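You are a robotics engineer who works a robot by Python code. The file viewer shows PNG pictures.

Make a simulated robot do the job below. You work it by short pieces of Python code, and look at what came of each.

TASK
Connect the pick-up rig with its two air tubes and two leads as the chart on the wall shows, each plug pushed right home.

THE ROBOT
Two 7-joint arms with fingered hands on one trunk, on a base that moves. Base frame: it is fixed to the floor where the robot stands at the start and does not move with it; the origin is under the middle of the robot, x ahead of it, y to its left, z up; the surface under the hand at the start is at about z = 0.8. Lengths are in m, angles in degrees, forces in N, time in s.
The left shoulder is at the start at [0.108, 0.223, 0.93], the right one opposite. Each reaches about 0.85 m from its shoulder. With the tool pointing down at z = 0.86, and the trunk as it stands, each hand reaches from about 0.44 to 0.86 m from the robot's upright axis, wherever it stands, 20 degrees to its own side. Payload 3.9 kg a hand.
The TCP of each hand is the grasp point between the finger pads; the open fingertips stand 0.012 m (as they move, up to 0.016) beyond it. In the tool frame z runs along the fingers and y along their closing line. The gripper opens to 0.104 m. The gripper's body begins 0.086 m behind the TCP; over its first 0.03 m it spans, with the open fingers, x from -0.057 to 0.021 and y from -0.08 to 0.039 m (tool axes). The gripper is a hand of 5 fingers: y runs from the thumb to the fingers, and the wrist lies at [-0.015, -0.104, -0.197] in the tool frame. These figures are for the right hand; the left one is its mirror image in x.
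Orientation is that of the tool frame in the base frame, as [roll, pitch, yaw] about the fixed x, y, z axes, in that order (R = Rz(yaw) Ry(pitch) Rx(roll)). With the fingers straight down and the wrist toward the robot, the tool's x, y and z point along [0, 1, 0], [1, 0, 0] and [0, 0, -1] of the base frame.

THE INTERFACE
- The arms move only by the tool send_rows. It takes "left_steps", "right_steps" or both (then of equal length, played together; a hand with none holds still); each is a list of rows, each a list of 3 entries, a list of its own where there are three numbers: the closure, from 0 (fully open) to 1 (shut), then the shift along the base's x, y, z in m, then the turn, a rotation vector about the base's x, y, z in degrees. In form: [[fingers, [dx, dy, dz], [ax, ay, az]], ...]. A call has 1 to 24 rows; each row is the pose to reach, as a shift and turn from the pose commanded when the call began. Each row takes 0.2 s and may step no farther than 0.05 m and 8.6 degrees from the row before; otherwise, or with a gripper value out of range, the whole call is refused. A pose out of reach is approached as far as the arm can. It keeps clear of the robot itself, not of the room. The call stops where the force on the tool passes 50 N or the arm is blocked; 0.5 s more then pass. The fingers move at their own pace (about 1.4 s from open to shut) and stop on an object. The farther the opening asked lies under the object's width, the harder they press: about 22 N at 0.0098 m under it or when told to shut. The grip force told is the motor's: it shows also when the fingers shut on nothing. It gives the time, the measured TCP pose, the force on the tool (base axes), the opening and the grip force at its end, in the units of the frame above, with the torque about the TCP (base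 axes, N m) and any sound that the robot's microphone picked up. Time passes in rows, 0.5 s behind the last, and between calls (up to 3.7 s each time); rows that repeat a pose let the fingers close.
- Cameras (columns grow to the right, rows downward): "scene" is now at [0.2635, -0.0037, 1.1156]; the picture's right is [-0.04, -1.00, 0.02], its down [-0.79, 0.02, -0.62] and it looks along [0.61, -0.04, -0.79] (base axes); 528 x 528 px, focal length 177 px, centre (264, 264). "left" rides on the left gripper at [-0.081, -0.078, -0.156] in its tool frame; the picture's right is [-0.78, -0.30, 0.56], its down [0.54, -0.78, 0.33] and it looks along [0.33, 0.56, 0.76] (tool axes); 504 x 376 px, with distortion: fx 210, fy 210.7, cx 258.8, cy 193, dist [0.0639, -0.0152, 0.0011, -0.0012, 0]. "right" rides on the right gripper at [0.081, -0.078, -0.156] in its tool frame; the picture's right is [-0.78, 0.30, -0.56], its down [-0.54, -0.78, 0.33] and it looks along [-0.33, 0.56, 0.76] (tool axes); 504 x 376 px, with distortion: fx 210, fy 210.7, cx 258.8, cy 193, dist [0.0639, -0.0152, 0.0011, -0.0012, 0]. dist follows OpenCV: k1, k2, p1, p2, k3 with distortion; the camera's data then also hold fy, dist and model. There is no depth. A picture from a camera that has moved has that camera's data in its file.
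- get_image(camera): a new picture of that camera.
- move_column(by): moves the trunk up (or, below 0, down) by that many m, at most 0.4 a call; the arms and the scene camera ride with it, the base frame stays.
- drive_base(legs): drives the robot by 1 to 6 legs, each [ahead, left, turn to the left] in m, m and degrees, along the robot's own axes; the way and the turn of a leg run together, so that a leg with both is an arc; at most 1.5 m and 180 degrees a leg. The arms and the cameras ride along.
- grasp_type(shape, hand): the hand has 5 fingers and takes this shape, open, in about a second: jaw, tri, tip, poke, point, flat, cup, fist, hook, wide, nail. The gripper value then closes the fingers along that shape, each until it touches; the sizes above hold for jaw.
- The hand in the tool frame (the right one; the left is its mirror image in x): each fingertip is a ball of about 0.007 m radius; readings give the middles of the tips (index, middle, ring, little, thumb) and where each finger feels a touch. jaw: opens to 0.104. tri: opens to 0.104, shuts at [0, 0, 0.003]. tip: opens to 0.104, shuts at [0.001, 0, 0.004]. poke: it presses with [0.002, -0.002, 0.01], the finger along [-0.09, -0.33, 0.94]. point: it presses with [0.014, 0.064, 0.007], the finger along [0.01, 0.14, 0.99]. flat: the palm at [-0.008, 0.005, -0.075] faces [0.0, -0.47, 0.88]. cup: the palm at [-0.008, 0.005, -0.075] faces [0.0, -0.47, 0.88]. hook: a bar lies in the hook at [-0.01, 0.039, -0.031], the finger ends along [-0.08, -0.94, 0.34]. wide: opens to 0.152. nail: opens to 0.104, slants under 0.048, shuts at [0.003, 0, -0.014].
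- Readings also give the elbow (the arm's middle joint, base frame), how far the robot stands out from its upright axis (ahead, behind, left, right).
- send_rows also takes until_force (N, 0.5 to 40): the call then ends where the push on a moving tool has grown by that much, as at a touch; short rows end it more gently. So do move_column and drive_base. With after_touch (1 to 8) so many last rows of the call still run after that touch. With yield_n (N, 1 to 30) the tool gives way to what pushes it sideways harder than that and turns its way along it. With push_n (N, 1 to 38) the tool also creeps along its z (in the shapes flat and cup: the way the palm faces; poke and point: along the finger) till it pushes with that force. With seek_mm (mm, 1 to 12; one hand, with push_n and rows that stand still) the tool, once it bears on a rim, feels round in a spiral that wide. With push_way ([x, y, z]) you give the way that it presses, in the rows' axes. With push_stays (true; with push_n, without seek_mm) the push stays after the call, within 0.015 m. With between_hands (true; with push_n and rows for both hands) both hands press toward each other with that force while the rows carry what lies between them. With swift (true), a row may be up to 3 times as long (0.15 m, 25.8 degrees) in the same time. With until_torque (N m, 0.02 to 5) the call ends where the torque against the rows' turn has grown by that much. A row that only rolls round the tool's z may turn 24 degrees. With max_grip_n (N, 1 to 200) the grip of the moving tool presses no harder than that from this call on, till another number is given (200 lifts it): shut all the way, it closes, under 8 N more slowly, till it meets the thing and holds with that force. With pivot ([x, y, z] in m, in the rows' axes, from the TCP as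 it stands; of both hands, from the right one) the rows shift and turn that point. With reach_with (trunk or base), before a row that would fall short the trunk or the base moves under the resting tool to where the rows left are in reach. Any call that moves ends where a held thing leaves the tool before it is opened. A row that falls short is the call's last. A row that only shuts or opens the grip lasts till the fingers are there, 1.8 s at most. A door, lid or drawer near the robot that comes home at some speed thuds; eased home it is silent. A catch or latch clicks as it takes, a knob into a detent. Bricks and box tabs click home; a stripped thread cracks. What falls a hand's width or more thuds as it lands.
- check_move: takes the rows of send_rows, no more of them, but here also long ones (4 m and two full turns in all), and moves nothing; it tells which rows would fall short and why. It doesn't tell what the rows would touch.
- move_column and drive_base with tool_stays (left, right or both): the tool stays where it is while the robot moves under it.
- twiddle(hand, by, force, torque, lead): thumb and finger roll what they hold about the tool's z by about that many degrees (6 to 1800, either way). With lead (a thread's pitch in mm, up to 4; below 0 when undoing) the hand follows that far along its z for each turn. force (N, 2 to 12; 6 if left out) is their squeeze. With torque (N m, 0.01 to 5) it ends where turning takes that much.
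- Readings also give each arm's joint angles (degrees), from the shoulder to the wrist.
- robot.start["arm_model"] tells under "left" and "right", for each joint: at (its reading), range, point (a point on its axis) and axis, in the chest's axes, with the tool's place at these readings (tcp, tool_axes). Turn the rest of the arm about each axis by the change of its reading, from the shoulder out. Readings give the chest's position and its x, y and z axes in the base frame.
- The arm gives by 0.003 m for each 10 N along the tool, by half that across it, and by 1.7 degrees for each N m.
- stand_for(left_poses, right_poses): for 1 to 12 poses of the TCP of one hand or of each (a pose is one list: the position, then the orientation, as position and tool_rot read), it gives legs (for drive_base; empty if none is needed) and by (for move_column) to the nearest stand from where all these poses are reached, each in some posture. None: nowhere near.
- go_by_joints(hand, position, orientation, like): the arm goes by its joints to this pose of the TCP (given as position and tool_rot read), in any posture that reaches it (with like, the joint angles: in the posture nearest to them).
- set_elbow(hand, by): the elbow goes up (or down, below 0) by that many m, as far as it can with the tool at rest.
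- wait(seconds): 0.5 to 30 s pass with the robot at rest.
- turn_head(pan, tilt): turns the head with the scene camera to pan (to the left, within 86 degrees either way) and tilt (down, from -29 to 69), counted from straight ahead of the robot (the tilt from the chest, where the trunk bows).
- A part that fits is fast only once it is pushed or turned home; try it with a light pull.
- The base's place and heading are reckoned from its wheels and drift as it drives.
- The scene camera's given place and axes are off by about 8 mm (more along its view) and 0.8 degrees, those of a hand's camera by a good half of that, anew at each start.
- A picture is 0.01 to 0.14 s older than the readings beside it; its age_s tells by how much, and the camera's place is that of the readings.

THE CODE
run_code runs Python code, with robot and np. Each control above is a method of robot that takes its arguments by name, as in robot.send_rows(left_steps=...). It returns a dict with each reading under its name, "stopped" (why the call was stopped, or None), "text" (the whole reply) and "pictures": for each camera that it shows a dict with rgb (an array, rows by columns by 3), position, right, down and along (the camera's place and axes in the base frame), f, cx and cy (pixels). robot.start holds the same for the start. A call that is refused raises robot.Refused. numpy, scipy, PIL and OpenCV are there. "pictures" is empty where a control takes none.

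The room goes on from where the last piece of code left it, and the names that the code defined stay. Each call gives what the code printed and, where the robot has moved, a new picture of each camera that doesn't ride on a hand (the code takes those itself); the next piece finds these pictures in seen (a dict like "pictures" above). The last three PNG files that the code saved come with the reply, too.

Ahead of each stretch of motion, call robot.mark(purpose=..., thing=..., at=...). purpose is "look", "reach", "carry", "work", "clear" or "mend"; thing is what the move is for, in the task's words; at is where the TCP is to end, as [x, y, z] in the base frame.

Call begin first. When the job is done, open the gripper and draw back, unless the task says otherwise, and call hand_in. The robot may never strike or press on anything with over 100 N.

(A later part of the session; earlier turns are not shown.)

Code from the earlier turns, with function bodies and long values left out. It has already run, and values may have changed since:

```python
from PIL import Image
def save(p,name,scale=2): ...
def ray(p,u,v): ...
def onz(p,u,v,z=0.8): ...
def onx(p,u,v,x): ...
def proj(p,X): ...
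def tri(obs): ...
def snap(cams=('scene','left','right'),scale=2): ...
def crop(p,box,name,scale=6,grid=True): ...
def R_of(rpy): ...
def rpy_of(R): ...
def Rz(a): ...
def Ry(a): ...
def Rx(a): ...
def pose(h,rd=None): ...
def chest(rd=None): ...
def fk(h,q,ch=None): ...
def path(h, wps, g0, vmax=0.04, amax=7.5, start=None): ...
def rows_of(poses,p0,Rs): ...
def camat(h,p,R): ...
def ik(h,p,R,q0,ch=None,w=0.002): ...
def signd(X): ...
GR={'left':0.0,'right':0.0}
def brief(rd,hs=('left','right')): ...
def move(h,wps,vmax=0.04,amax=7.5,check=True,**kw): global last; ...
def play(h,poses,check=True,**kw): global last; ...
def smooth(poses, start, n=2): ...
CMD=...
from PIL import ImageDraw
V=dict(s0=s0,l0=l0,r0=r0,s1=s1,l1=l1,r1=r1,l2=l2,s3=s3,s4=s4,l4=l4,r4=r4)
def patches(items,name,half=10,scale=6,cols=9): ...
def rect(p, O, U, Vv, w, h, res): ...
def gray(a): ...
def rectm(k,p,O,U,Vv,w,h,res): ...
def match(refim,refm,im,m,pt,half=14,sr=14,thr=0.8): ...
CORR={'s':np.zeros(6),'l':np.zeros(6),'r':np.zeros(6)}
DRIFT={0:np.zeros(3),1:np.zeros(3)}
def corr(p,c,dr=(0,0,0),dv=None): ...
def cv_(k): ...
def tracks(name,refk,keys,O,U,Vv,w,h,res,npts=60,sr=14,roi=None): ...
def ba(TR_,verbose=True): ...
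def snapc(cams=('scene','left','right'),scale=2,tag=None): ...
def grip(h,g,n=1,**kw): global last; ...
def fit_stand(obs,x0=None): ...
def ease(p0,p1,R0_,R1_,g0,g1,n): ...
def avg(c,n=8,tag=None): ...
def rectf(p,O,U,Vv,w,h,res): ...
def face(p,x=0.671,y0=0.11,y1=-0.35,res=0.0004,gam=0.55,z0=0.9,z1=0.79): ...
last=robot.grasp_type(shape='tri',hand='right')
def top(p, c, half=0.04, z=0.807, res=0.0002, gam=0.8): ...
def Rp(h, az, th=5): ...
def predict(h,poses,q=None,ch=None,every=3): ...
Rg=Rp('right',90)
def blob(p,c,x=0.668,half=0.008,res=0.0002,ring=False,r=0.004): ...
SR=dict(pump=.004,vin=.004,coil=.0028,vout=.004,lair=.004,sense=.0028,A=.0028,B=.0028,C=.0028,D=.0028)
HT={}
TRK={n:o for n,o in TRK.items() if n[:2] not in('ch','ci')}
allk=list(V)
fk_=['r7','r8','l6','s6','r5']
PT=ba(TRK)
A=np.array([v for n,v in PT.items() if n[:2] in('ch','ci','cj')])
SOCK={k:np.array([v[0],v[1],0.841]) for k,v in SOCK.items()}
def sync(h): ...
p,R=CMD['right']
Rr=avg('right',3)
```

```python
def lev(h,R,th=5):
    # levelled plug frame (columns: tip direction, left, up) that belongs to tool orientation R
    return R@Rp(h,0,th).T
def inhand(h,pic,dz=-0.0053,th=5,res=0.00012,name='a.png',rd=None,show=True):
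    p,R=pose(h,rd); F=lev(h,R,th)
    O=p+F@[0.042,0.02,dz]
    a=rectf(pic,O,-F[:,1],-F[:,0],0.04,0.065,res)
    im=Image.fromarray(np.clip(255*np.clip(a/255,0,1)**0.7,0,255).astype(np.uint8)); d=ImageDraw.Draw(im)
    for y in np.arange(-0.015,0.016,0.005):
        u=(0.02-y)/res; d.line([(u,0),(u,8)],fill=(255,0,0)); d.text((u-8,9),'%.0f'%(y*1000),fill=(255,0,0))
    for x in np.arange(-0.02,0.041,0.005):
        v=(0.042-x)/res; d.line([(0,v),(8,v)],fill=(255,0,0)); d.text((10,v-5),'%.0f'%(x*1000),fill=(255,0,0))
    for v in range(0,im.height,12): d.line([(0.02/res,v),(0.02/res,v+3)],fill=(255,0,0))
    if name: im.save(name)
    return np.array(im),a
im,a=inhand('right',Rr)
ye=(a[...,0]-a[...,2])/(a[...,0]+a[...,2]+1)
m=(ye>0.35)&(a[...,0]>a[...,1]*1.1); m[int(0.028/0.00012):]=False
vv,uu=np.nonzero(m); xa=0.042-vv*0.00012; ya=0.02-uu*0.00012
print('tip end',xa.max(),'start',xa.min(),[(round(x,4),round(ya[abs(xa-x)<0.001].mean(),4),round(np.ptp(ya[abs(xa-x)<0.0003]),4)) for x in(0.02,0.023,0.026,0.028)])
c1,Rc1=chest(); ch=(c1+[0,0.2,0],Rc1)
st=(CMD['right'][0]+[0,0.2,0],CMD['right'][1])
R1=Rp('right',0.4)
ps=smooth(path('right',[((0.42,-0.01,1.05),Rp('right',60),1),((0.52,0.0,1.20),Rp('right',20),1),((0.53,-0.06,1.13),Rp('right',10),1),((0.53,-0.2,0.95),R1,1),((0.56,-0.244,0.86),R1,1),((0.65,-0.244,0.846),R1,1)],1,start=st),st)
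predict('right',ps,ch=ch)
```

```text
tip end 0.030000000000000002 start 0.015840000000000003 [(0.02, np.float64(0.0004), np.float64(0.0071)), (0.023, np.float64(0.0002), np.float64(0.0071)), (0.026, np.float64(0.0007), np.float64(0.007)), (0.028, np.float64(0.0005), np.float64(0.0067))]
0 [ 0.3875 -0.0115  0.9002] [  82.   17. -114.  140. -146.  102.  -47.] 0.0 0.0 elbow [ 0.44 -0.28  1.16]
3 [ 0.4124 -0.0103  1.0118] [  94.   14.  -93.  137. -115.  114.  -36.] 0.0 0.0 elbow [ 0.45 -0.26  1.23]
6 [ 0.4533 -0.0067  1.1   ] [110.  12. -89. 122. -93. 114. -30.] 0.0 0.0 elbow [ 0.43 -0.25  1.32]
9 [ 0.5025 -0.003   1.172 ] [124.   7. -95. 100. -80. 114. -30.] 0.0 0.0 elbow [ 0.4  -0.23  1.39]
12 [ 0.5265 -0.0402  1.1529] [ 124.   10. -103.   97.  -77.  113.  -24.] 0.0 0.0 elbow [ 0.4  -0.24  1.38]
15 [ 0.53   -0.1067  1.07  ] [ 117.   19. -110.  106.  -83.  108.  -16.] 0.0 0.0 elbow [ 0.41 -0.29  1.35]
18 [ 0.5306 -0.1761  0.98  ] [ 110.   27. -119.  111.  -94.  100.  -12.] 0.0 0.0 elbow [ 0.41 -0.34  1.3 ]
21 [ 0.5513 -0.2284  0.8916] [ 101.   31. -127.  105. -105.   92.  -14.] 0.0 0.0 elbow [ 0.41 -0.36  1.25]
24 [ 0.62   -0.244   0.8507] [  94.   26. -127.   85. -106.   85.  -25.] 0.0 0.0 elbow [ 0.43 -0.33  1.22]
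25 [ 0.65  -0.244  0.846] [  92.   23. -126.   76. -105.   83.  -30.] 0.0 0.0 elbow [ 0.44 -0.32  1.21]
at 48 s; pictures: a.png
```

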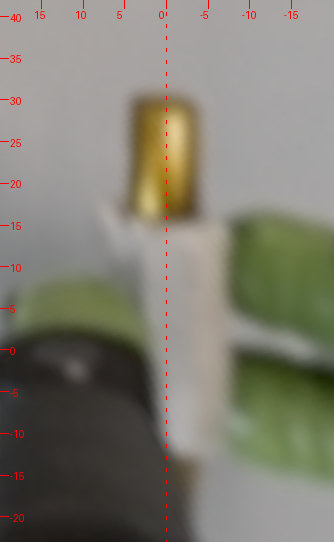

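```python
last=robot.drive_base(legs=[[0,0.2,0]])
brief(last); print(last['robot x, y, heading'])
CMD={h:pose(h) for h in('left','right')}
CUR=2; DRIFT[2]=DRIFT[1].copy()
Rr=avg('right',4,'9')
ps=smooth(path('right',[((0.42,-0.01,1.05),Rp('right',60,15),1),((0.52,0.0,1.18),Rp('right',25,28),1)],1,vmax=0.035,start=CMD['right']),CMD['right'])
rr=play('right',ps)
P=snapc(('left','right'))
```

```text
left p [0.417, 0.5382, 1.1019] rot [-179.9, -0.2, 39.9] F [-0.1, 0.9, -0.5] T [0.0, 0.02, 0.0] w 0.1035 ff 0.0 q [69.8, 106.2, -59.2, 95.7, 127.9, -79.6, -58.5]
right p [0.3807, -0.0091, 0.8599] rot [-179.9, -5.0, 90.5] F [-1.3, 0.0, 0.3] T [0.01, 0.0, -0.02] w 0.0072 ff 22.2 q [79.7, 17.2, -121.2, 137.8, -155.3, 96.2, -49.0]
t 50.5 stopped None {'right_touch': [[0.0089, 0.0069, 0.0041], [-0.0056, 0.0068, 0.004], None, None, [0.0018, -0.0066, 0.0041]]}
[0.1202, 0.0161, -0.3]
right p [0.5226, 0.0013, 1.1807] rot [179.7, -28.0, 25.3] F [0.0, -0.6, 0.1] T [-0.02, 0.02, 0.0] w 0.0 ff 8.9 q [132.8, 10.6, -101.9, 113.2, -88.3, 100.7, -11.4]
t 53.6 stopped stopped in row 11 (right hand): the held thing left the tool; the commanded pose is now the measured one {"right joints allow a turn about the tool's z of": [220.0, -140.0], 'heard': 'thud', 'stopped in row 11 (right hand)': 'the held thing left the tool; the commanded pose is now the measured one'}
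at 54 s; pictures: scene, left.png, right.png
```

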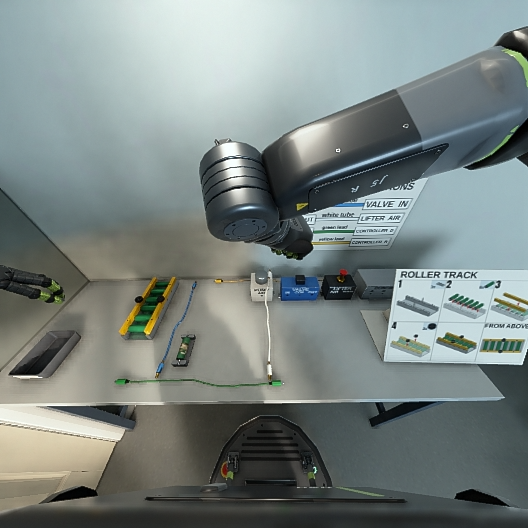

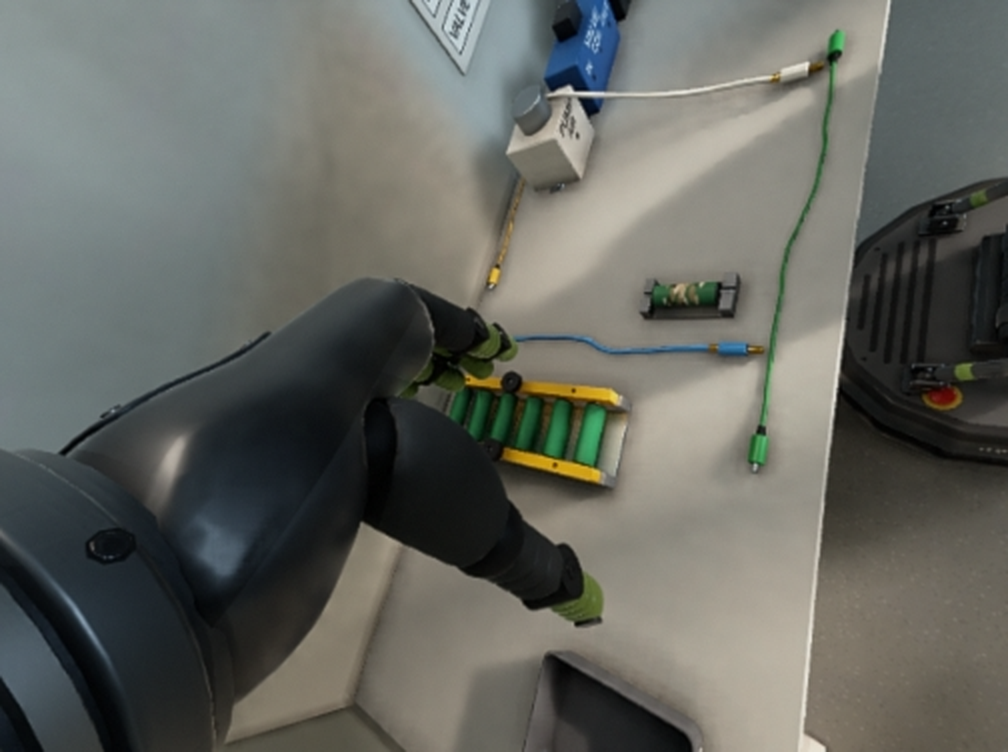

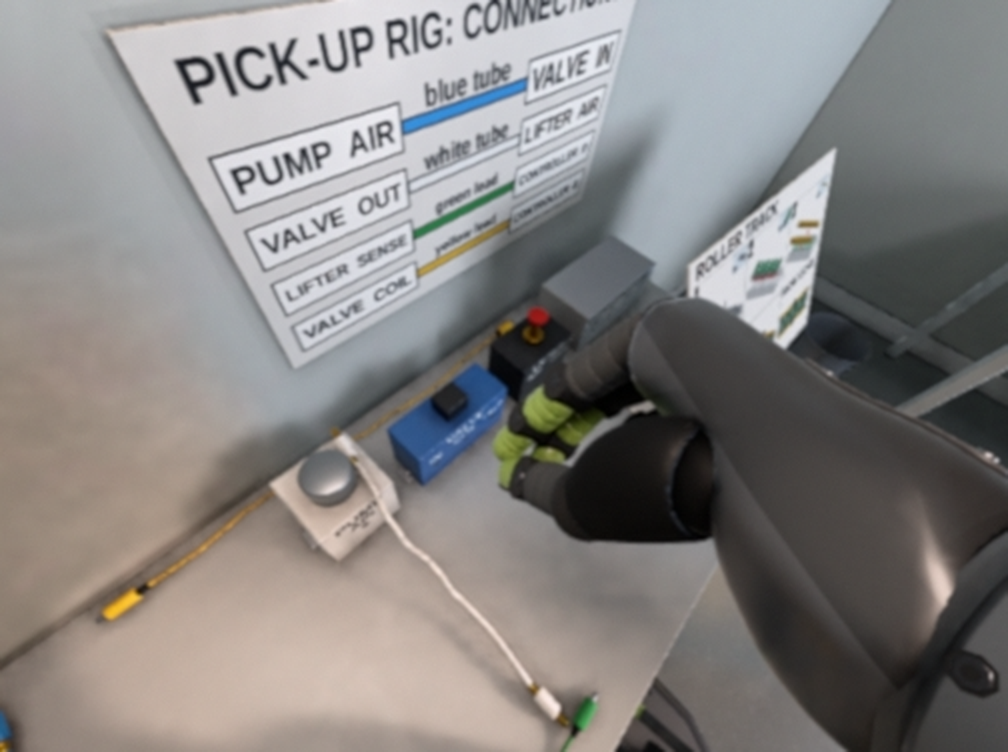

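```python
crop(V['r9'],(200,170,330,300),'a.png',7)
Rr=avg('right',6,'10'); L=avg('left',6,'10'); S=avg('scene',4,'10')
crop(Rr,(120,190,320,376),'b.png',5)
crop(L,(240,0,440,120),'c.png',5)
print(last['right_fingertips'])
```

```text
[[0.0092, 0.0081, 0.0052], [-0.009, 0.0028, 0.0036], [-0.0248, -0.0071, -0.0554], [-0.0355, -0.0088, -0.062], [0.0023, -0.0033, 0.0041]]
at 54 s; pictures: a.png, b.png, c.png
```

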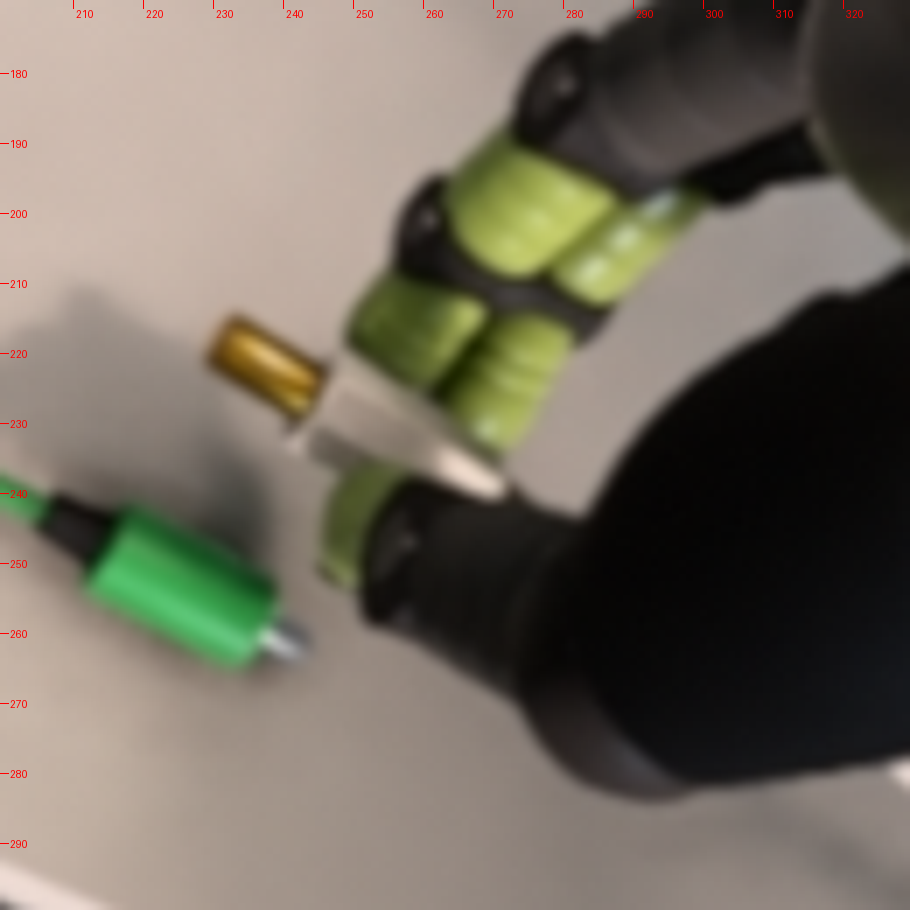

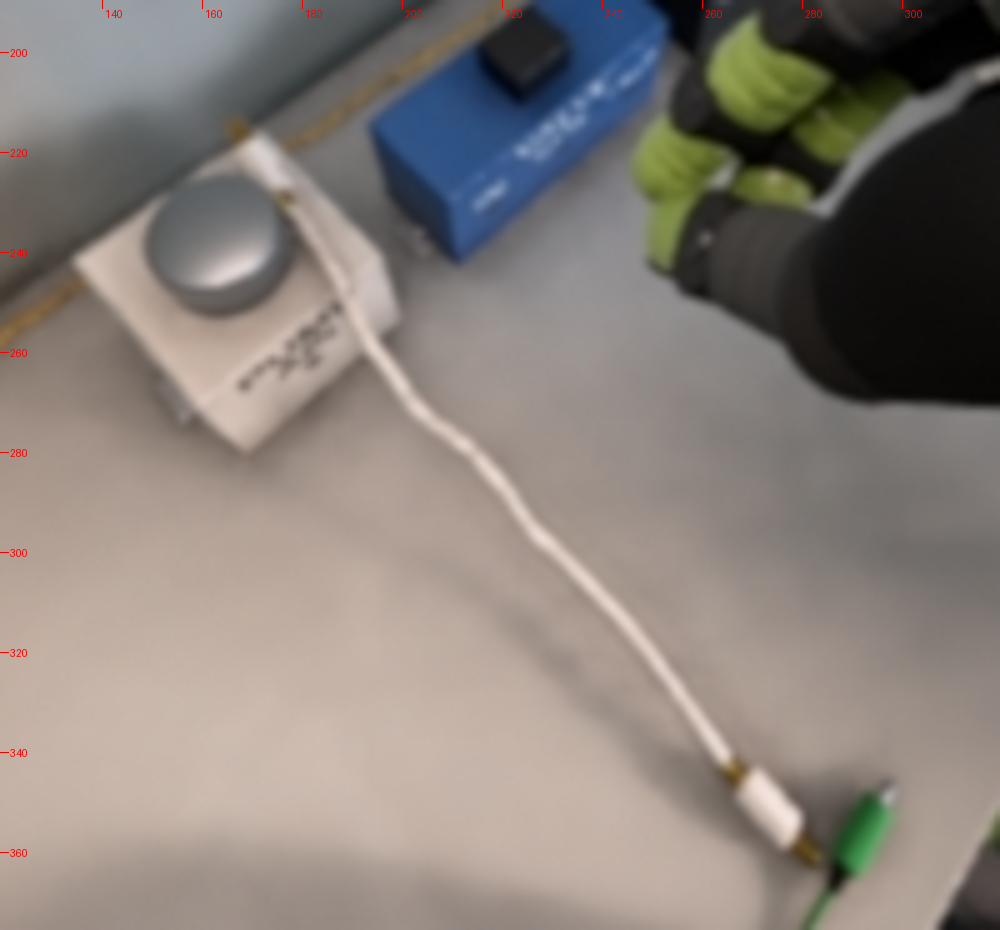

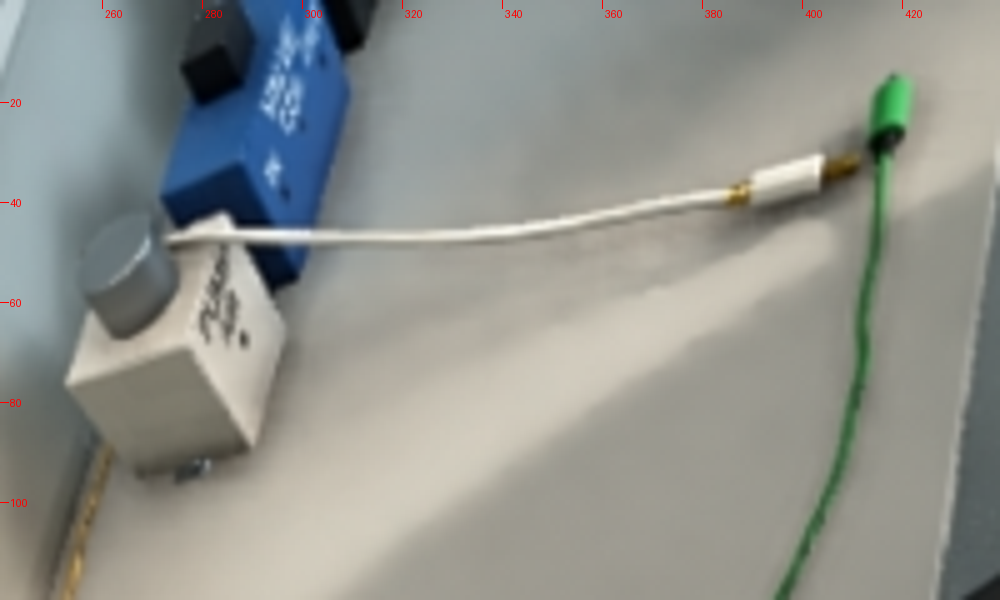

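```python
Image.fromarray(np.hstack([top(q,(0.405,0.015),z=0.81) for q in(Rr,S,L)])).save('a.png')
print('tip',tri([(Rr,283.3,362),(L,411.3,32.3)]))
print('front',tri([(Rr,278.5,357),(L,403.7,33.8)]))
print('rear',tri([(Rr,268.5,346),(L,389.7,37.3)]))
print('ferrule',tri([(Rr,265.3,342),(L,384.7,38.4)]))
print('green',tri([(Rr,292.3,356),(L,417.7,21.5)]))
for n in('pump','vin','coil','vout','lair'):
    print(n,[ (blob(q,SOCK[n][1:],x=SOCK[n][0],r=SR[n],ring=n=='lair')[0]-SOCK[n]) for q in (L,corr(V['r9'],CORR['r']),S)])
```

```text
tip (array([0.3752, 0.0194, 0.8071]), [0.0009, 0.0009])
front (array([0.3884, 0.0206, 0.8106]), [0.0013, 0.0013])
rear (array([0.4151, 0.0218, 0.8141]), [0.0009, 0.0009])
ferrule (array([0.4247, 0.0217, 0.8155]), [0.0011, 0.0011])
green (array([ 0.3671, -0.0005,  0.8111]), [0.0001, 0.0001])
pump [array([ 0.    , -0.0036,  0.0008]), array([ 0.    , -0.0018, -0.0014]), array([ 0.    , -0.0028,  0.0002])]
vin [array([ 0.    , -0.0038, -0.0002]), array([ 0.    , -0.0018, -0.0012]), array([ 0.   , -0.002, -0.001])]
coil [array([ 0.    , -0.0028,  0.0012]), array([ 0.    , -0.0018, -0.0012]), array([ 0.    , -0.002 , -0.0024])]
vout [array([ 0.    , -0.004 ,  0.0004]), array([ 0.    , -0.0022, -0.0014]), array([ 0.    , -0.0028,  0.0008])]
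lair [array([0.    , 0.0044, 0.0044]), array([ 0.    , -0.0026, -0.001 ]), array([ 0.    , -0.0036, -0.0026])]
at 54 s; pictures: a.png
```

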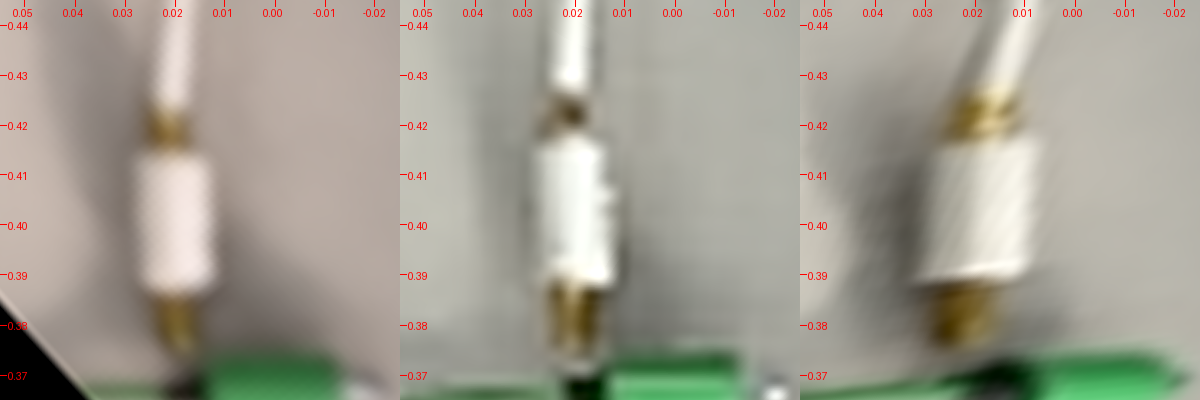

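```python
def Rq(h,az,pitch=0,roll=0,th=5):
    # tool orientation: plug tip to azimuth az, pitched up by pitch, hand rolled about the plug (+ = top toward the plug's right)
    return Rz(az)@Ry(-pitch)@Rx(roll)@Rp(h,0,th)
def play2(pl,pr,check=True,**kw):
    global last
    n=max(len(pl),len(pr)); pl=pl+[pl[-1]]*(n-len(pl)); pr=pr+[pr[-1]]*(n-len(pr))
    for i in range(0,n,24):
        a,b=pl[i:i+24],pr[i:i+24]; kws=dict(left_steps=rows_of(a,*CMD['left']),right_steps=rows_of(b,*CMD['right']))
        if check:
            t=robot.check_move(**kws)['text']
            if 'would fall short' in t: print('CHECK:',t); return None
        last=robot.send_rows(**kws,**kw)
        for h,c in(('left',a),('right',b)):
            GR[h]=c[-1][2]; CMD[h]=pose(h) if last['stopped'] else (c[-1][0],c[-1][1])
        if last['stopped']: break
    brief(last); return last
sync('left'); sync('right')
PLn=np.array([0.4018,0.0205,0.8115]); Rg=Rq('left',182,-8)
pl=smooth(path('left',[((0.41,0.2,1.0),Rq('left',195,-4),0.4),(PLn+[0,0,0.07],Rg,0.62),(PLn+[0,0,0.03],Rg,0.68)],0,start=CMD['left']),CMD['left'])
pr=smooth(path('right',[((0.46,-0.2,1.18),Rq('right',45,10),0.3),((0.40,-0.42,1.15),Rq('right',60),0.3)],1,start=CMD['right']),CMD['right'])
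ql=predict('left',pl); qr=predict('right',pr)
c2,Rc2=chest()
st=(PLn+[0,0,0.005],Rg)
p1=path('left',[((0.375,0.0,0.85),Rq('left',200,-4),1),((0.36,-0.06,0.86),Rq('left',240),1)],1,start=st)
ql=predict('left',p1,ql)
ch=(c2+[0,-0.19,0],Rc2); st=(p1[-1][0]+[0,-0.19,0],p1[-1][1])
p2=path('left',[((0.42,-0.26,0.86),Rq('left',300,0,-10),1),((0.55,-0.247,0.85),Rq('left',360,0,-25),1),((0.65,-0.247,0.846),Rq('left',360,0,-25),1)],1,start=st)
ql=predict('left',p2,ql,ch)
print(fk('left',ql,ch)[2])
```

```text
0 [0.4159 0.5012 1.0908] [ 69. 106. -60. 102. 128. -76. -56.] 0.0 0.0 elbow [0.07 0.56 1.25]
3 [0.4137 0.3882 1.0568] [ 68. 103. -62. 120. 123. -66. -47.] 0.0 0.0 elbow [0.09 0.57 1.24]
6 [0.4115 0.2753 1.0227] [ 66.  89. -62. 132. 110. -60. -31.] 0.0 0.0 elbow [0.16 0.57 1.21]
9 [0.4086 0.1706 0.9797] [ 64.  69. -68. 136.  90. -59. -14.] 0.0 0.0 elbow [0.26 0.54 1.15]
12 [0.4045 0.0803 0.921 ] [ 60.  49. -76. 132.  70. -59.  -5.] 0.0 0.0 elbow [0.33 0.48 1.09]
15 [0.4018 0.0205 0.8415] [ 52.  37. -83. 122.  56. -55.  -6.] 0.0 0.0 elbow [0.35 0.42 1.04]
0 [ 0.5122 -0.0323  1.1806] [ 133.   17. -102.  119.  -89.  100.  -16.] 0.0 0.0 elbow [ 0.37 -0.28  1.42]
3 [ 0.4809 -0.1329  1.1802] [ 136.   40. -102.  133.  -90.   99.  -36.] 0.0 0.0 elbow [ 0.32 -0.4   1.4 ]
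6 [ 0.45   -0.2369  1.1747] [ 140.   66. -103.  140.  -92.  100.  -65.] 0.0 0.0 elbow [ 0.23 -0.49  1.32]
9 [ 0.42   -0.3467  1.16  ] [ 142.   92. -103.  139.  -98.  103. -101.] 0.0 0.0 elbow [ 0.14 -0.53  1.21]
11 [ 0.4  -0.42  1.15] [ 142.  105. -100.  133. -101.  104. -126.] 0.0 0.0 elbow [ 0.09 -0.52  1.16]
0 [0.3929 0.0137 0.8277] [ 48.  36. -82. 122.  49. -56.   2.] 0.0 0.0 elbow [0.34 0.42 1.02]
3 [ 0.3725 -0.01    0.8517] [ 42.  30. -78. 129.  32. -70.  28.] 0.0 0.0 elbow [0.33 0.39 0.99]
6 [ 0.365  -0.04    0.8567] [ 35.  20. -77. 130.  15. -85.  47.] 0.0 0.0 elbow [0.31 0.34 0.95]
8 [ 0.36 -0.06  0.86] [ 31.  13. -78. 128.   5. -95.  58.] 0.0 0.0 elbow [0.3  0.3  0.93]
0 [ 0.3667 -0.2511  0.86  ] [ 30.  10. -77. 126.   3. -98.  61.] 0.0 0.0 elbow [0.29 0.09 0.93]
3 [ 0.3867 -0.2544  0.86  ] [  27.    3.  -73.  120.   -3. -109.   72.] 0.0 0.0 elbow [0.28 0.05 0.92]
6 [ 0.4067 -0.2578  0.86  ] [  16.   -9.  -61.  113.  -21. -114.   70.] 0.0 0.0 elbow [ 0.22 -0.01  0.9 ]
9 [ 0.4344 -0.2586  0.8589] [  10.  -20.  -49.  104.  -35. -114.   73.] 0.0 0.0 elbow [ 0.19 -0.07  0.91]
12 [ 0.4778 -0.2542  0.8556] [  15.  -22.  -41.   96.  -32. -114.   89.] 0.0042 1.9 elbow [ 0.22 -0.08  0.92]
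15 [ 0.5211 -0.2499  0.8522] [  22.  -22.  -35.   87.  -23. -114.  109.] 0.009 3.6 elbow [ 0.26 -0.08  0.94]
18 [ 0.5833 -0.247   0.8487] [  37.  -22.  -30.   69.  -11. -114.  125.] 0.0007 0.2 elbow [ 0.32 -0.08  0.98]
20 [ 0.65  -0.247  0.846] [  52.  -22.  -29.   46.   -3. -103.  127.] 0.0 0.0 elbow [ 0.37 -0.08  1.04]
[[ 0.1312 -0.0149  1.2098]
 [ 0.1315  0.0546  1.2096]
 [ 0.2021  0.0167  1.1527]
 [ 0.3748 -0.0809  1.036 ]
 [ 0.4558 -0.1374  1.0327]
 [ 0.6179 -0.2592  1.0671]
 [ 0.6217 -0.2477  1.0134]]
at 54 s; pictures: none, as the robot has not moved
```

```python
robot.mark(purpose="mend",thing="white tube that slipped: take its near plug with the left hand",at=PLn.tolist())
last=robot.grasp_type(shape='tri',hand='left'); GR['left']=0
rr=play2(pl,pr)
print(last['left_elbow'],last['left_fingertips'])
L=avg('left',6,'11'); save(L,'left.png')
im,a=inhand('left',L,dz=-0.03,name='a.png')
```

```text
left p [0.4, 0.0194, 0.8406] rot [-179.9, -3.1, 2.0] F [0.4, 0.2, 0.5] T [0.02, -0.01, 0.01] w 0.0326 ff 0.2 q [51.4, 36.9, -82.5, 122.5, 55.2, -55.0, -6.3]
right p [0.4019, -0.4191, 1.1495] rot [-179.8, -4.9, 59.6] F [0.2, 0.2, 0.1] T [0.01, 0.03, -0.01] w 0.0741 ff 0.1 q [143.1, 104.1, -100.7, 134.0, -101.2, 104.3, -124.7]
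t 59.1 stopped None {"left joints allow a turn about the tool's z of": [200.0, -120.0], "right joints allow a turn about the tool's z of": [20.0, -40.0]}
[0.3484, 0.4211, 1.0402] [[-0.0092, 0.0235, 0.0042], [0.0095, 0.0235, 0.0041], [0.0249, -0.0073, -0.0551], [0.0366, -0.0079, -0.0627], [0.0001, -0.0247, 0.0033]]
at 59 s; pictures: scene, left.png, a.png
```

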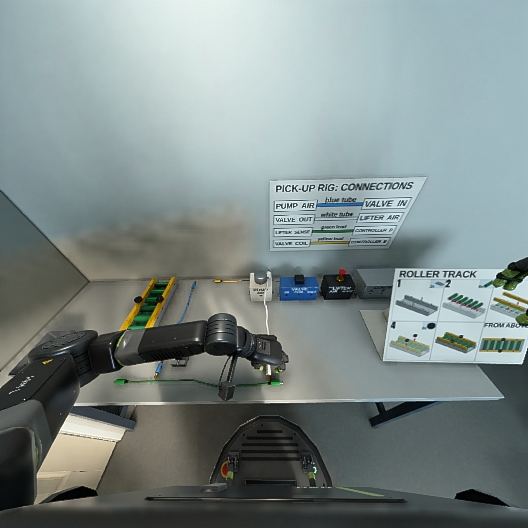

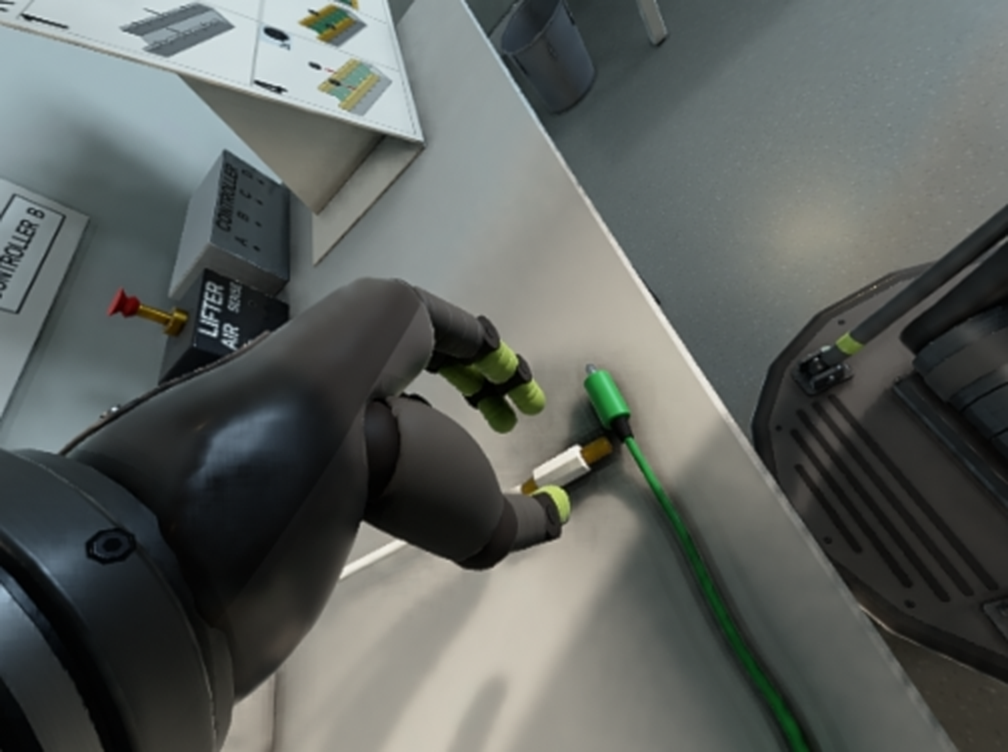

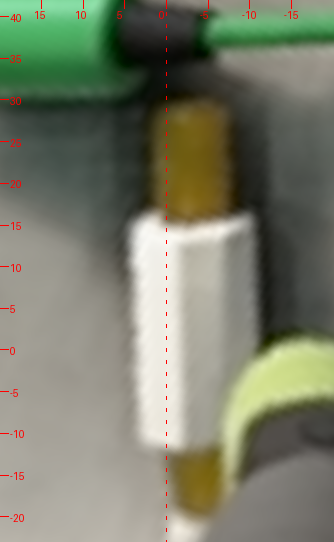

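```python
crop(L,(250,205,320,260),'b.png',14)
Image.fromarray(np.hstack([top(L,(0.402,0.02),z=z,half=0.035,res=0.00015) for z in(0.809,0.812)])).save('a.png')
l10,r10,s10=[corr(V[k],CORR[k[0]]) for k in('l10','r10','s10')]
for n,a_,b_,c_ in[('tip',(304,221.3),(283.3,362),(411.3,32.3)),('front',(291.5,228),(278.5,357),(403.7,33.8)),('rear',(267.3,241),(268.5,346),(389.7,37.3))]:
    print(n,tri([(L,*a_),(r10,*b_),(l10,*c_)]),tri([(L,*a_),(l10,*c_)]))
```

```text
tip (array([0.3752, 0.0203, 0.8071]), [0.0013, 0.0015, 0.0008]) (array([0.3752, 0.0221, 0.8085]), [0.0006, 0.0006])
front (array([0.3883, 0.0214, 0.8104]), [0.0014, 0.0017, 0.0013]) (array([0.3885, 0.0228, 0.8112]), [0.001, 0.001])
rear (array([0.4151, 0.0227, 0.8142]), [0.0012, 0.0014, 0.0007]) (array([0.4151, 0.024 , 0.815 ]), [0.0006, 0.0006])
at 59 s; pictures: b.png, a.png
```

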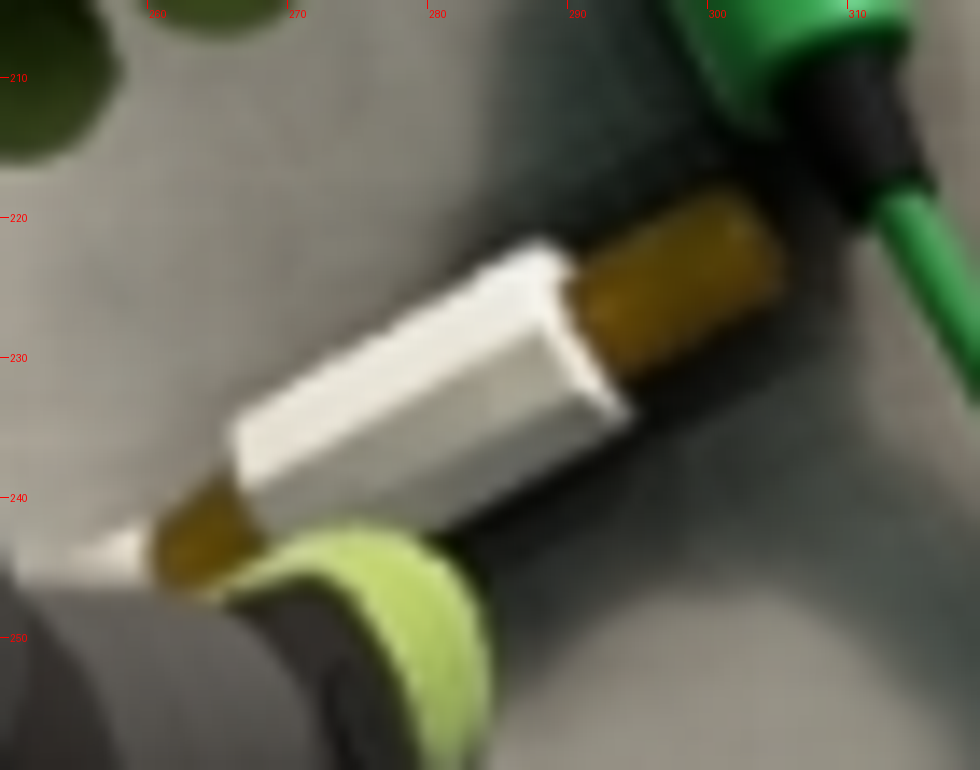

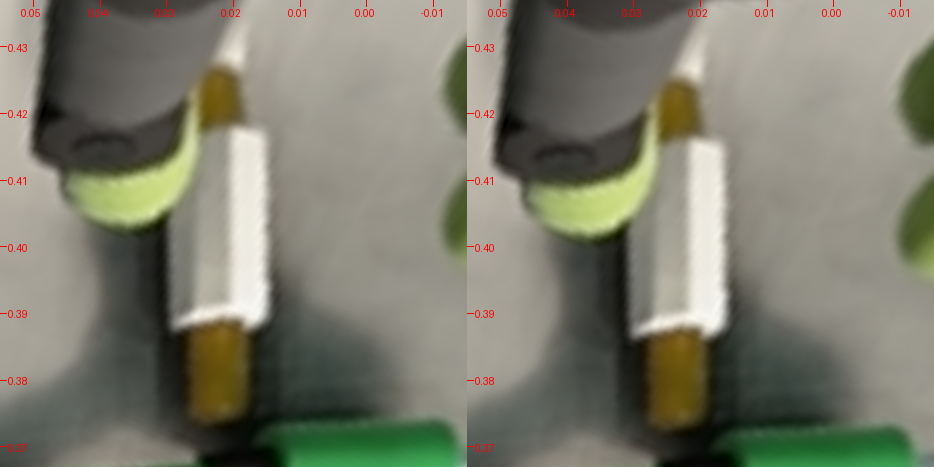

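```python
sync('left')
rr=move('left',[((0.4030,0.0233,0.822),Rg,0.68),((0.4030,0.0233,0.8145),Rg,0.68)],vmax=0.007,until_force=3)
grip('left',1.0,2,max_grip_n=10)
print(last['left_fingertips'])
L=avg('left',3); im1,a=inhand('left',L,dz=-0.003,name=None)
sync('left'); p,R=CMD['left']
robot.mark(purpose="carry",thing="white tube, first plug to LIFTER AIR",at=[0.62,-0.246,0.844])
rr=move('left',[(p+[-0.002,0,0.012],R,1.0),(p+[-0.005,-0.02,0.04],Rq('left',192,-4,-6),1.0)],vmax=0.012,amax=5)
print(last['left_fingertips'])
L=avg('left',3); im2,a=inhand('left',L,dz=-0.003,name=None); save(L,'left.png')
Image.fromarray(np.hstack([im1,im2])).save('a.png')
```

```text
left p [0.4052, 0.0231, 0.8157] rot [-180.0, -3.1, 2.0] F [-0.5, -0.6, 0.5] T [0.02, 0.0, -0.03] w 0.0326 ff 0.1 q [49.5, 37.2, -83.7, 119.0, 54.7, -51.8, -9.5]
t 61.4 stopped None {"left joints allow a turn about the tool's z of": [200.0, -120.0]}
left p [0.4054, 0.0249, 0.8151] rot [-180.0, -3.1, 2.0] F [0.6, -0.1, 0.4] T [0.0, 0.02, -0.02] w 0.0087 ff 10.0 q [49.5, 37.4, -83.7, 119.1, 54.7, -51.7, -9.6]
t 63.2 stopped None {'left_mean force': [0.33, -0.01, 0.21], 'left_touch': [[-0.0094, 0.0075, 0.005], [0.0093, 0.0061, 0.005], None, None, [-0.0002, -0.0065, 0.0037]], 'right_mean force': [0.02, -0.08, -0.02], "left joints allow a turn about the tool's z of": [200.0, -120.0]}
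[[-0.0078, 0.0126, 0.0039], [0.0091, 0.0101, 0.0042], [0.0244, -0.0069, -0.0588], [0.0357, -0.0077, -0.0646], [-0.0008, -0.0113, 0.0037]]
left p [0.4003, 0.0031, 0.8543] rot [-173.8, 1.0, 12.9] F [0.6, -0.5, -0.4] T [0.0, -0.02, -0.03] w 0.0065 ff 10.1 q [52.7, 30.4, -80.2, 122.1, 52.3, -67.1, 10.3]
t 64.6 stopped None {'left_touch': [[-0.0088, 0.008, 0.0053], [0.0092, 0.0064, 0.0055], None, None, [0.0001, -0.006, 0.0047]], "left joints allow a turn about the tool's z of": [200.0, -70.0]}
[[-0.0091, 0.0122, 0.0039], [0.0091, 0.0101, 0.0042], [0.025, -0.0042, -0.0653], [0.0367, -0.0054, -0.0702], [0.0004, -0.0121, 0.0031]]
at 65 s; pictures: scene, left.png, a.png
```

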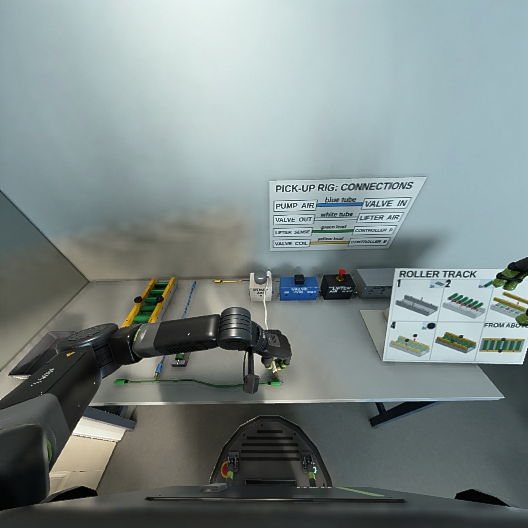

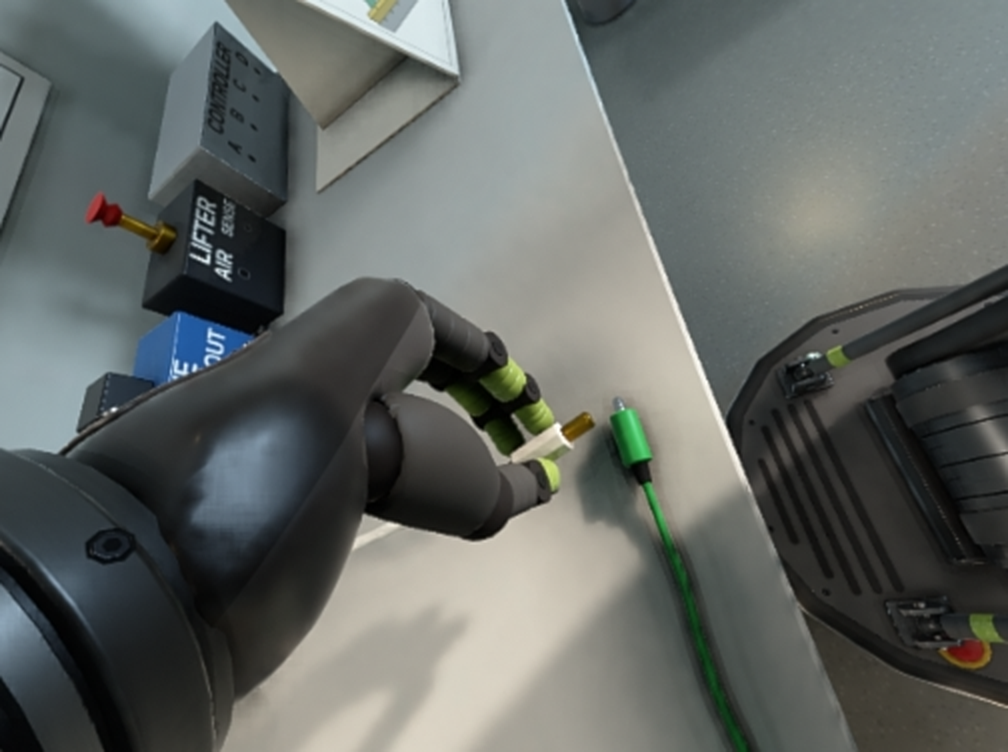

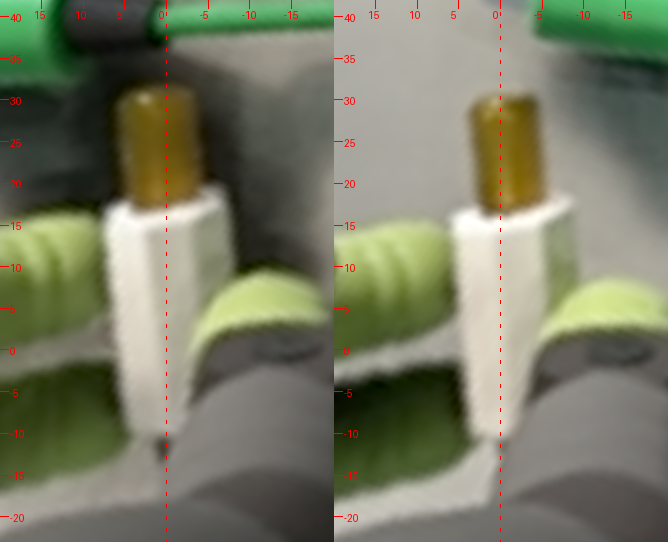

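```python
ps=ease(CMD['left'][0],(0.405,-0.05,0.858),CMD['left'][1],Rq('left',215,0,-20),1,1,5)
rr=play('left',ps)
L=avg('left',2); im1,a=inhand('left',L,dz=-0.003,name=None)
print(last['left_fingertips'])
if rr and not rr['stopped']:
    last=robot.drive_base(legs=[[0,-0.19,0]])
    brief(last); print(last['robot x, y, heading'],last['left_fingertips'])
    CMD={h:pose(h) for h in('left','right')}; CUR=3; DRIFT[3]=DRIFT[2].copy()
L=avg('left',3); im2,a=inhand('left',L,dz=-0.003,name=None); save(L,'left.png')
Image.fromarray(np.hstack([im1,im2])).save('a.png')
```

```text
left p [0.4062, -0.0508, 0.8587] rot [-160.1, 4.8, 36.7] F [-0.2, 0.2, -0.1] T [-0.01, -0.01, 0.0] w 0.0064 ff 10.0 q [54.4, 12.5, -78.7, 109.8, 50.1, -86.3, 36.8]
t 66.1 stopped None {'left_touch': [[-0.0096, 0.0074, 0.0056], [0.0094, 0.0065, 0.0051], None, None, [0.0004, -0.006, 0.0045]], "left joints allow a turn about the tool's z of": [150.0, -120.0]}
[[-0.0091, 0.0122, 0.0039], [0.0091, 0.0101, 0.0042], [0.025, -0.0042, -0.0653], [0.0367, -0.0054, -0.0702], [0.0004, -0.0121, 0.0031]]
left p [0.4035, -0.2445, 0.859] rot [-160.0, 4.8, 36.5] F [-0.4, 0.1, 0.3] T [0.01, 0.03, -0.01] w 0.0063 ff 10.4 q [54.4, 12.3, -78.8, 109.7, 50.1, -86.4, 36.8]
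right p [0.3992, -0.6132, 1.1491] rot [-179.6, -5.0, 59.5] F [-0.2, 0.3, -0.6] T [0.0, -0.02, -0.04] w 0.0741 ff 0.1 q [143.1, 104.1, -100.7, 134.0, -101.1, 104.3, -124.6]
t 68.3 stopped None {'left_touch': [[-0.0093, 0.0081, 0.0057], [0.0091, 0.0058, 0.0052], None, None, [-0.0001, -0.0062, 0.0052]]}
[0.1193, -0.1696, -0.4] [[-0.0091, 0.0122, 0.0039], [0.0091, 0.0101, 0.0042], [0.025, -0.0042, -0.0653], [0.0367, -0.0054, -0.0702], [0.0004, -0.0121, 0.0031]]
at 68 s; pictures: scene, left.png, a.png
```

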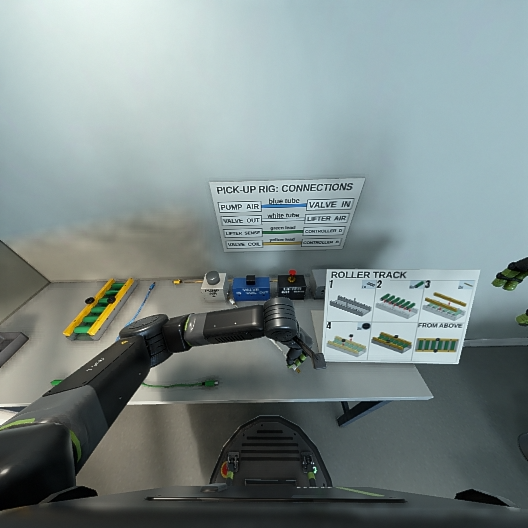

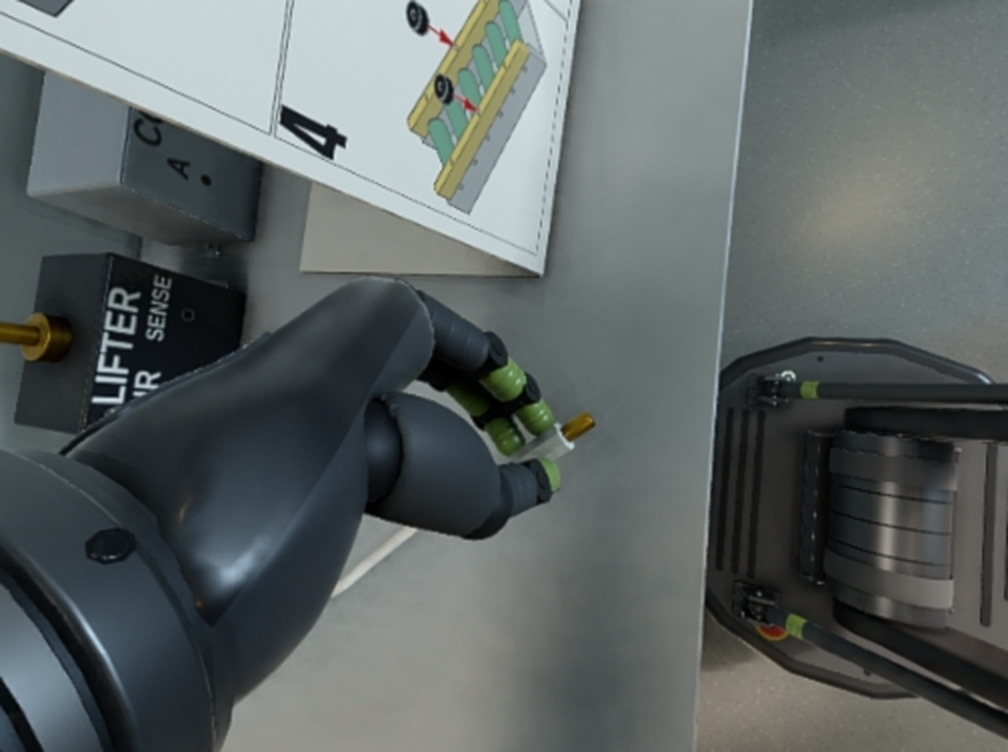

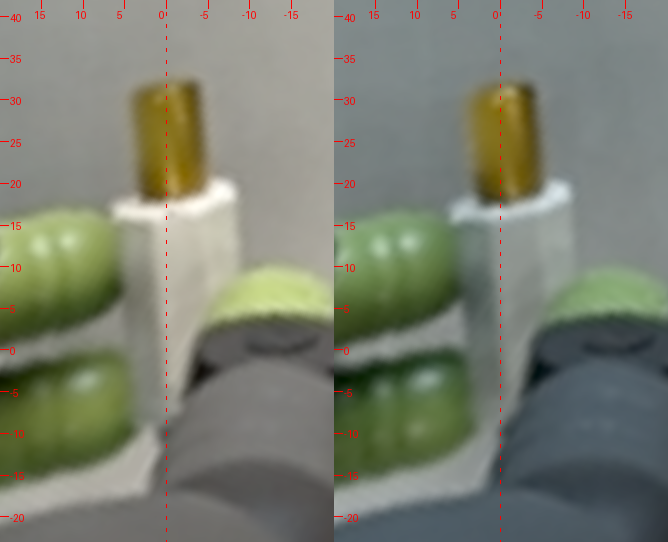

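```python
g=robot.get_image(camera='left'); print([k for k in g if k!='pictures'][:8])
S=avg('scene',3); crop(S,(180,260,340,400),'a.png',7)
REL={'left':[],'right':[]}
def addrel(h,pic,rd):
    p,R=pose(h,rd); Rc=np.array([pic['right'],pic['down'],pic['along']],float).T
    REL[h].append(np.r_[R.T@(np.array(pic['position'])-p),(R.T@Rc).ravel()])
def pose_from(p,rpy): return dict(left_position=p,left_tool_rot=rpy,right_position=p,right_tool_rot=rpy)
for k,p,rpy in[('l0',[0.4105,0.234,1.1325],[-179.9,-0.1,90.1]),('l1',[0.4103,0.2348,1.3807],[-180,0.2,90]),('l2',[0.5992,0.2922,1.0046],[179.6,65.0,69.6]),('l4',[0.416,0.3357,1.1016],[-179.9,-0.3,39.8]),('l11',[0.4,0.0194,0.8406],[-179.9,-3.1,2.0]),
  ('r0',[0.565,-0.1589,1.0931],[-179.9,0,90.1]),('r1',[0.5662,-0.1589,1.3421],[180,0.2,90]),('r4',[0.5605,-0.1615,1.3434],[179.9,0.1,89.7]),('r5',[0.5613,-0.0302,1.0194],[-150,0,94]),('r7',[0.4418,-0.2222,0.9501],[179.9,-0.1,89.9]),('r8',[0.3776,-0.2156,0.8337],[179.9,-4.7,89.8]),('r9',[0.3807,-0.0091,0.8599],[-179.9,-5,90.5]),('r10',[0.5226,0.0013,1.1807],[179.7,-28,25.3])]:
    addrel('left' if k[0]=='l' else 'right',V[k],pose_from(p,rpy))
addrel('left',g['pictures']['left'],last)
for h in REL:
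    A=np.array(REL[h]); print(h); print(A[:,:6]); print(A.mean(0)[:3],A.std(0)[:3],A.std(0)[3:].mean())
```

```text
['stopped', 'text', 'taken']
left
[[-0.0787 -0.0777 -0.1558 -0.7754  0.5366  0.3331]
 [-0.0808 -0.0758 -0.1577 -0.7761  0.5347  0.3344]
 [-0.0803 -0.0758 -0.1557 -0.7771  0.5342  0.3329]
 [-0.0794 -0.0771 -0.1573 -0.7762  0.5347  0.3341]
 [-0.0806 -0.0768 -0.1539 -0.7773  0.5326  0.3349]
 [-0.0806 -0.0772 -0.1545 -0.776   0.5351  0.3341]]
[-0.08   -0.0767 -0.1558] [0.0008 0.0007 0.0014] 0.0008904753767685538
right
[[ 0.0811 -0.076  -0.1557 -0.777  -0.5328 -0.3353]
 [ 0.0823 -0.0782 -0.1558 -0.7762 -0.5335 -0.3359]
 [ 0.0815 -0.0774 -0.1566 -0.7761 -0.5336 -0.336 ]
 [ 0.0803 -0.0764 -0.1567 -0.7782 -0.5323 -0.3335]
 [ 0.0801 -0.0778 -0.1574 -0.7767 -0.5334 -0.3349]
 [ 0.0836 -0.077  -0.1542 -0.7756 -0.5361 -0.3332]
 [ 0.0829 -0.0755 -0.1561 -0.7763 -0.5342 -0.3345]
 [ 0.0821 -0.0768 -0.157  -0.7762 -0.5335 -0.3361]]
[ 0.0818 -0.0769 -0.1562] [0.0011 0.0008 0.0009] 0.0009143885297544885
at 68 s; pictures: a.png
```

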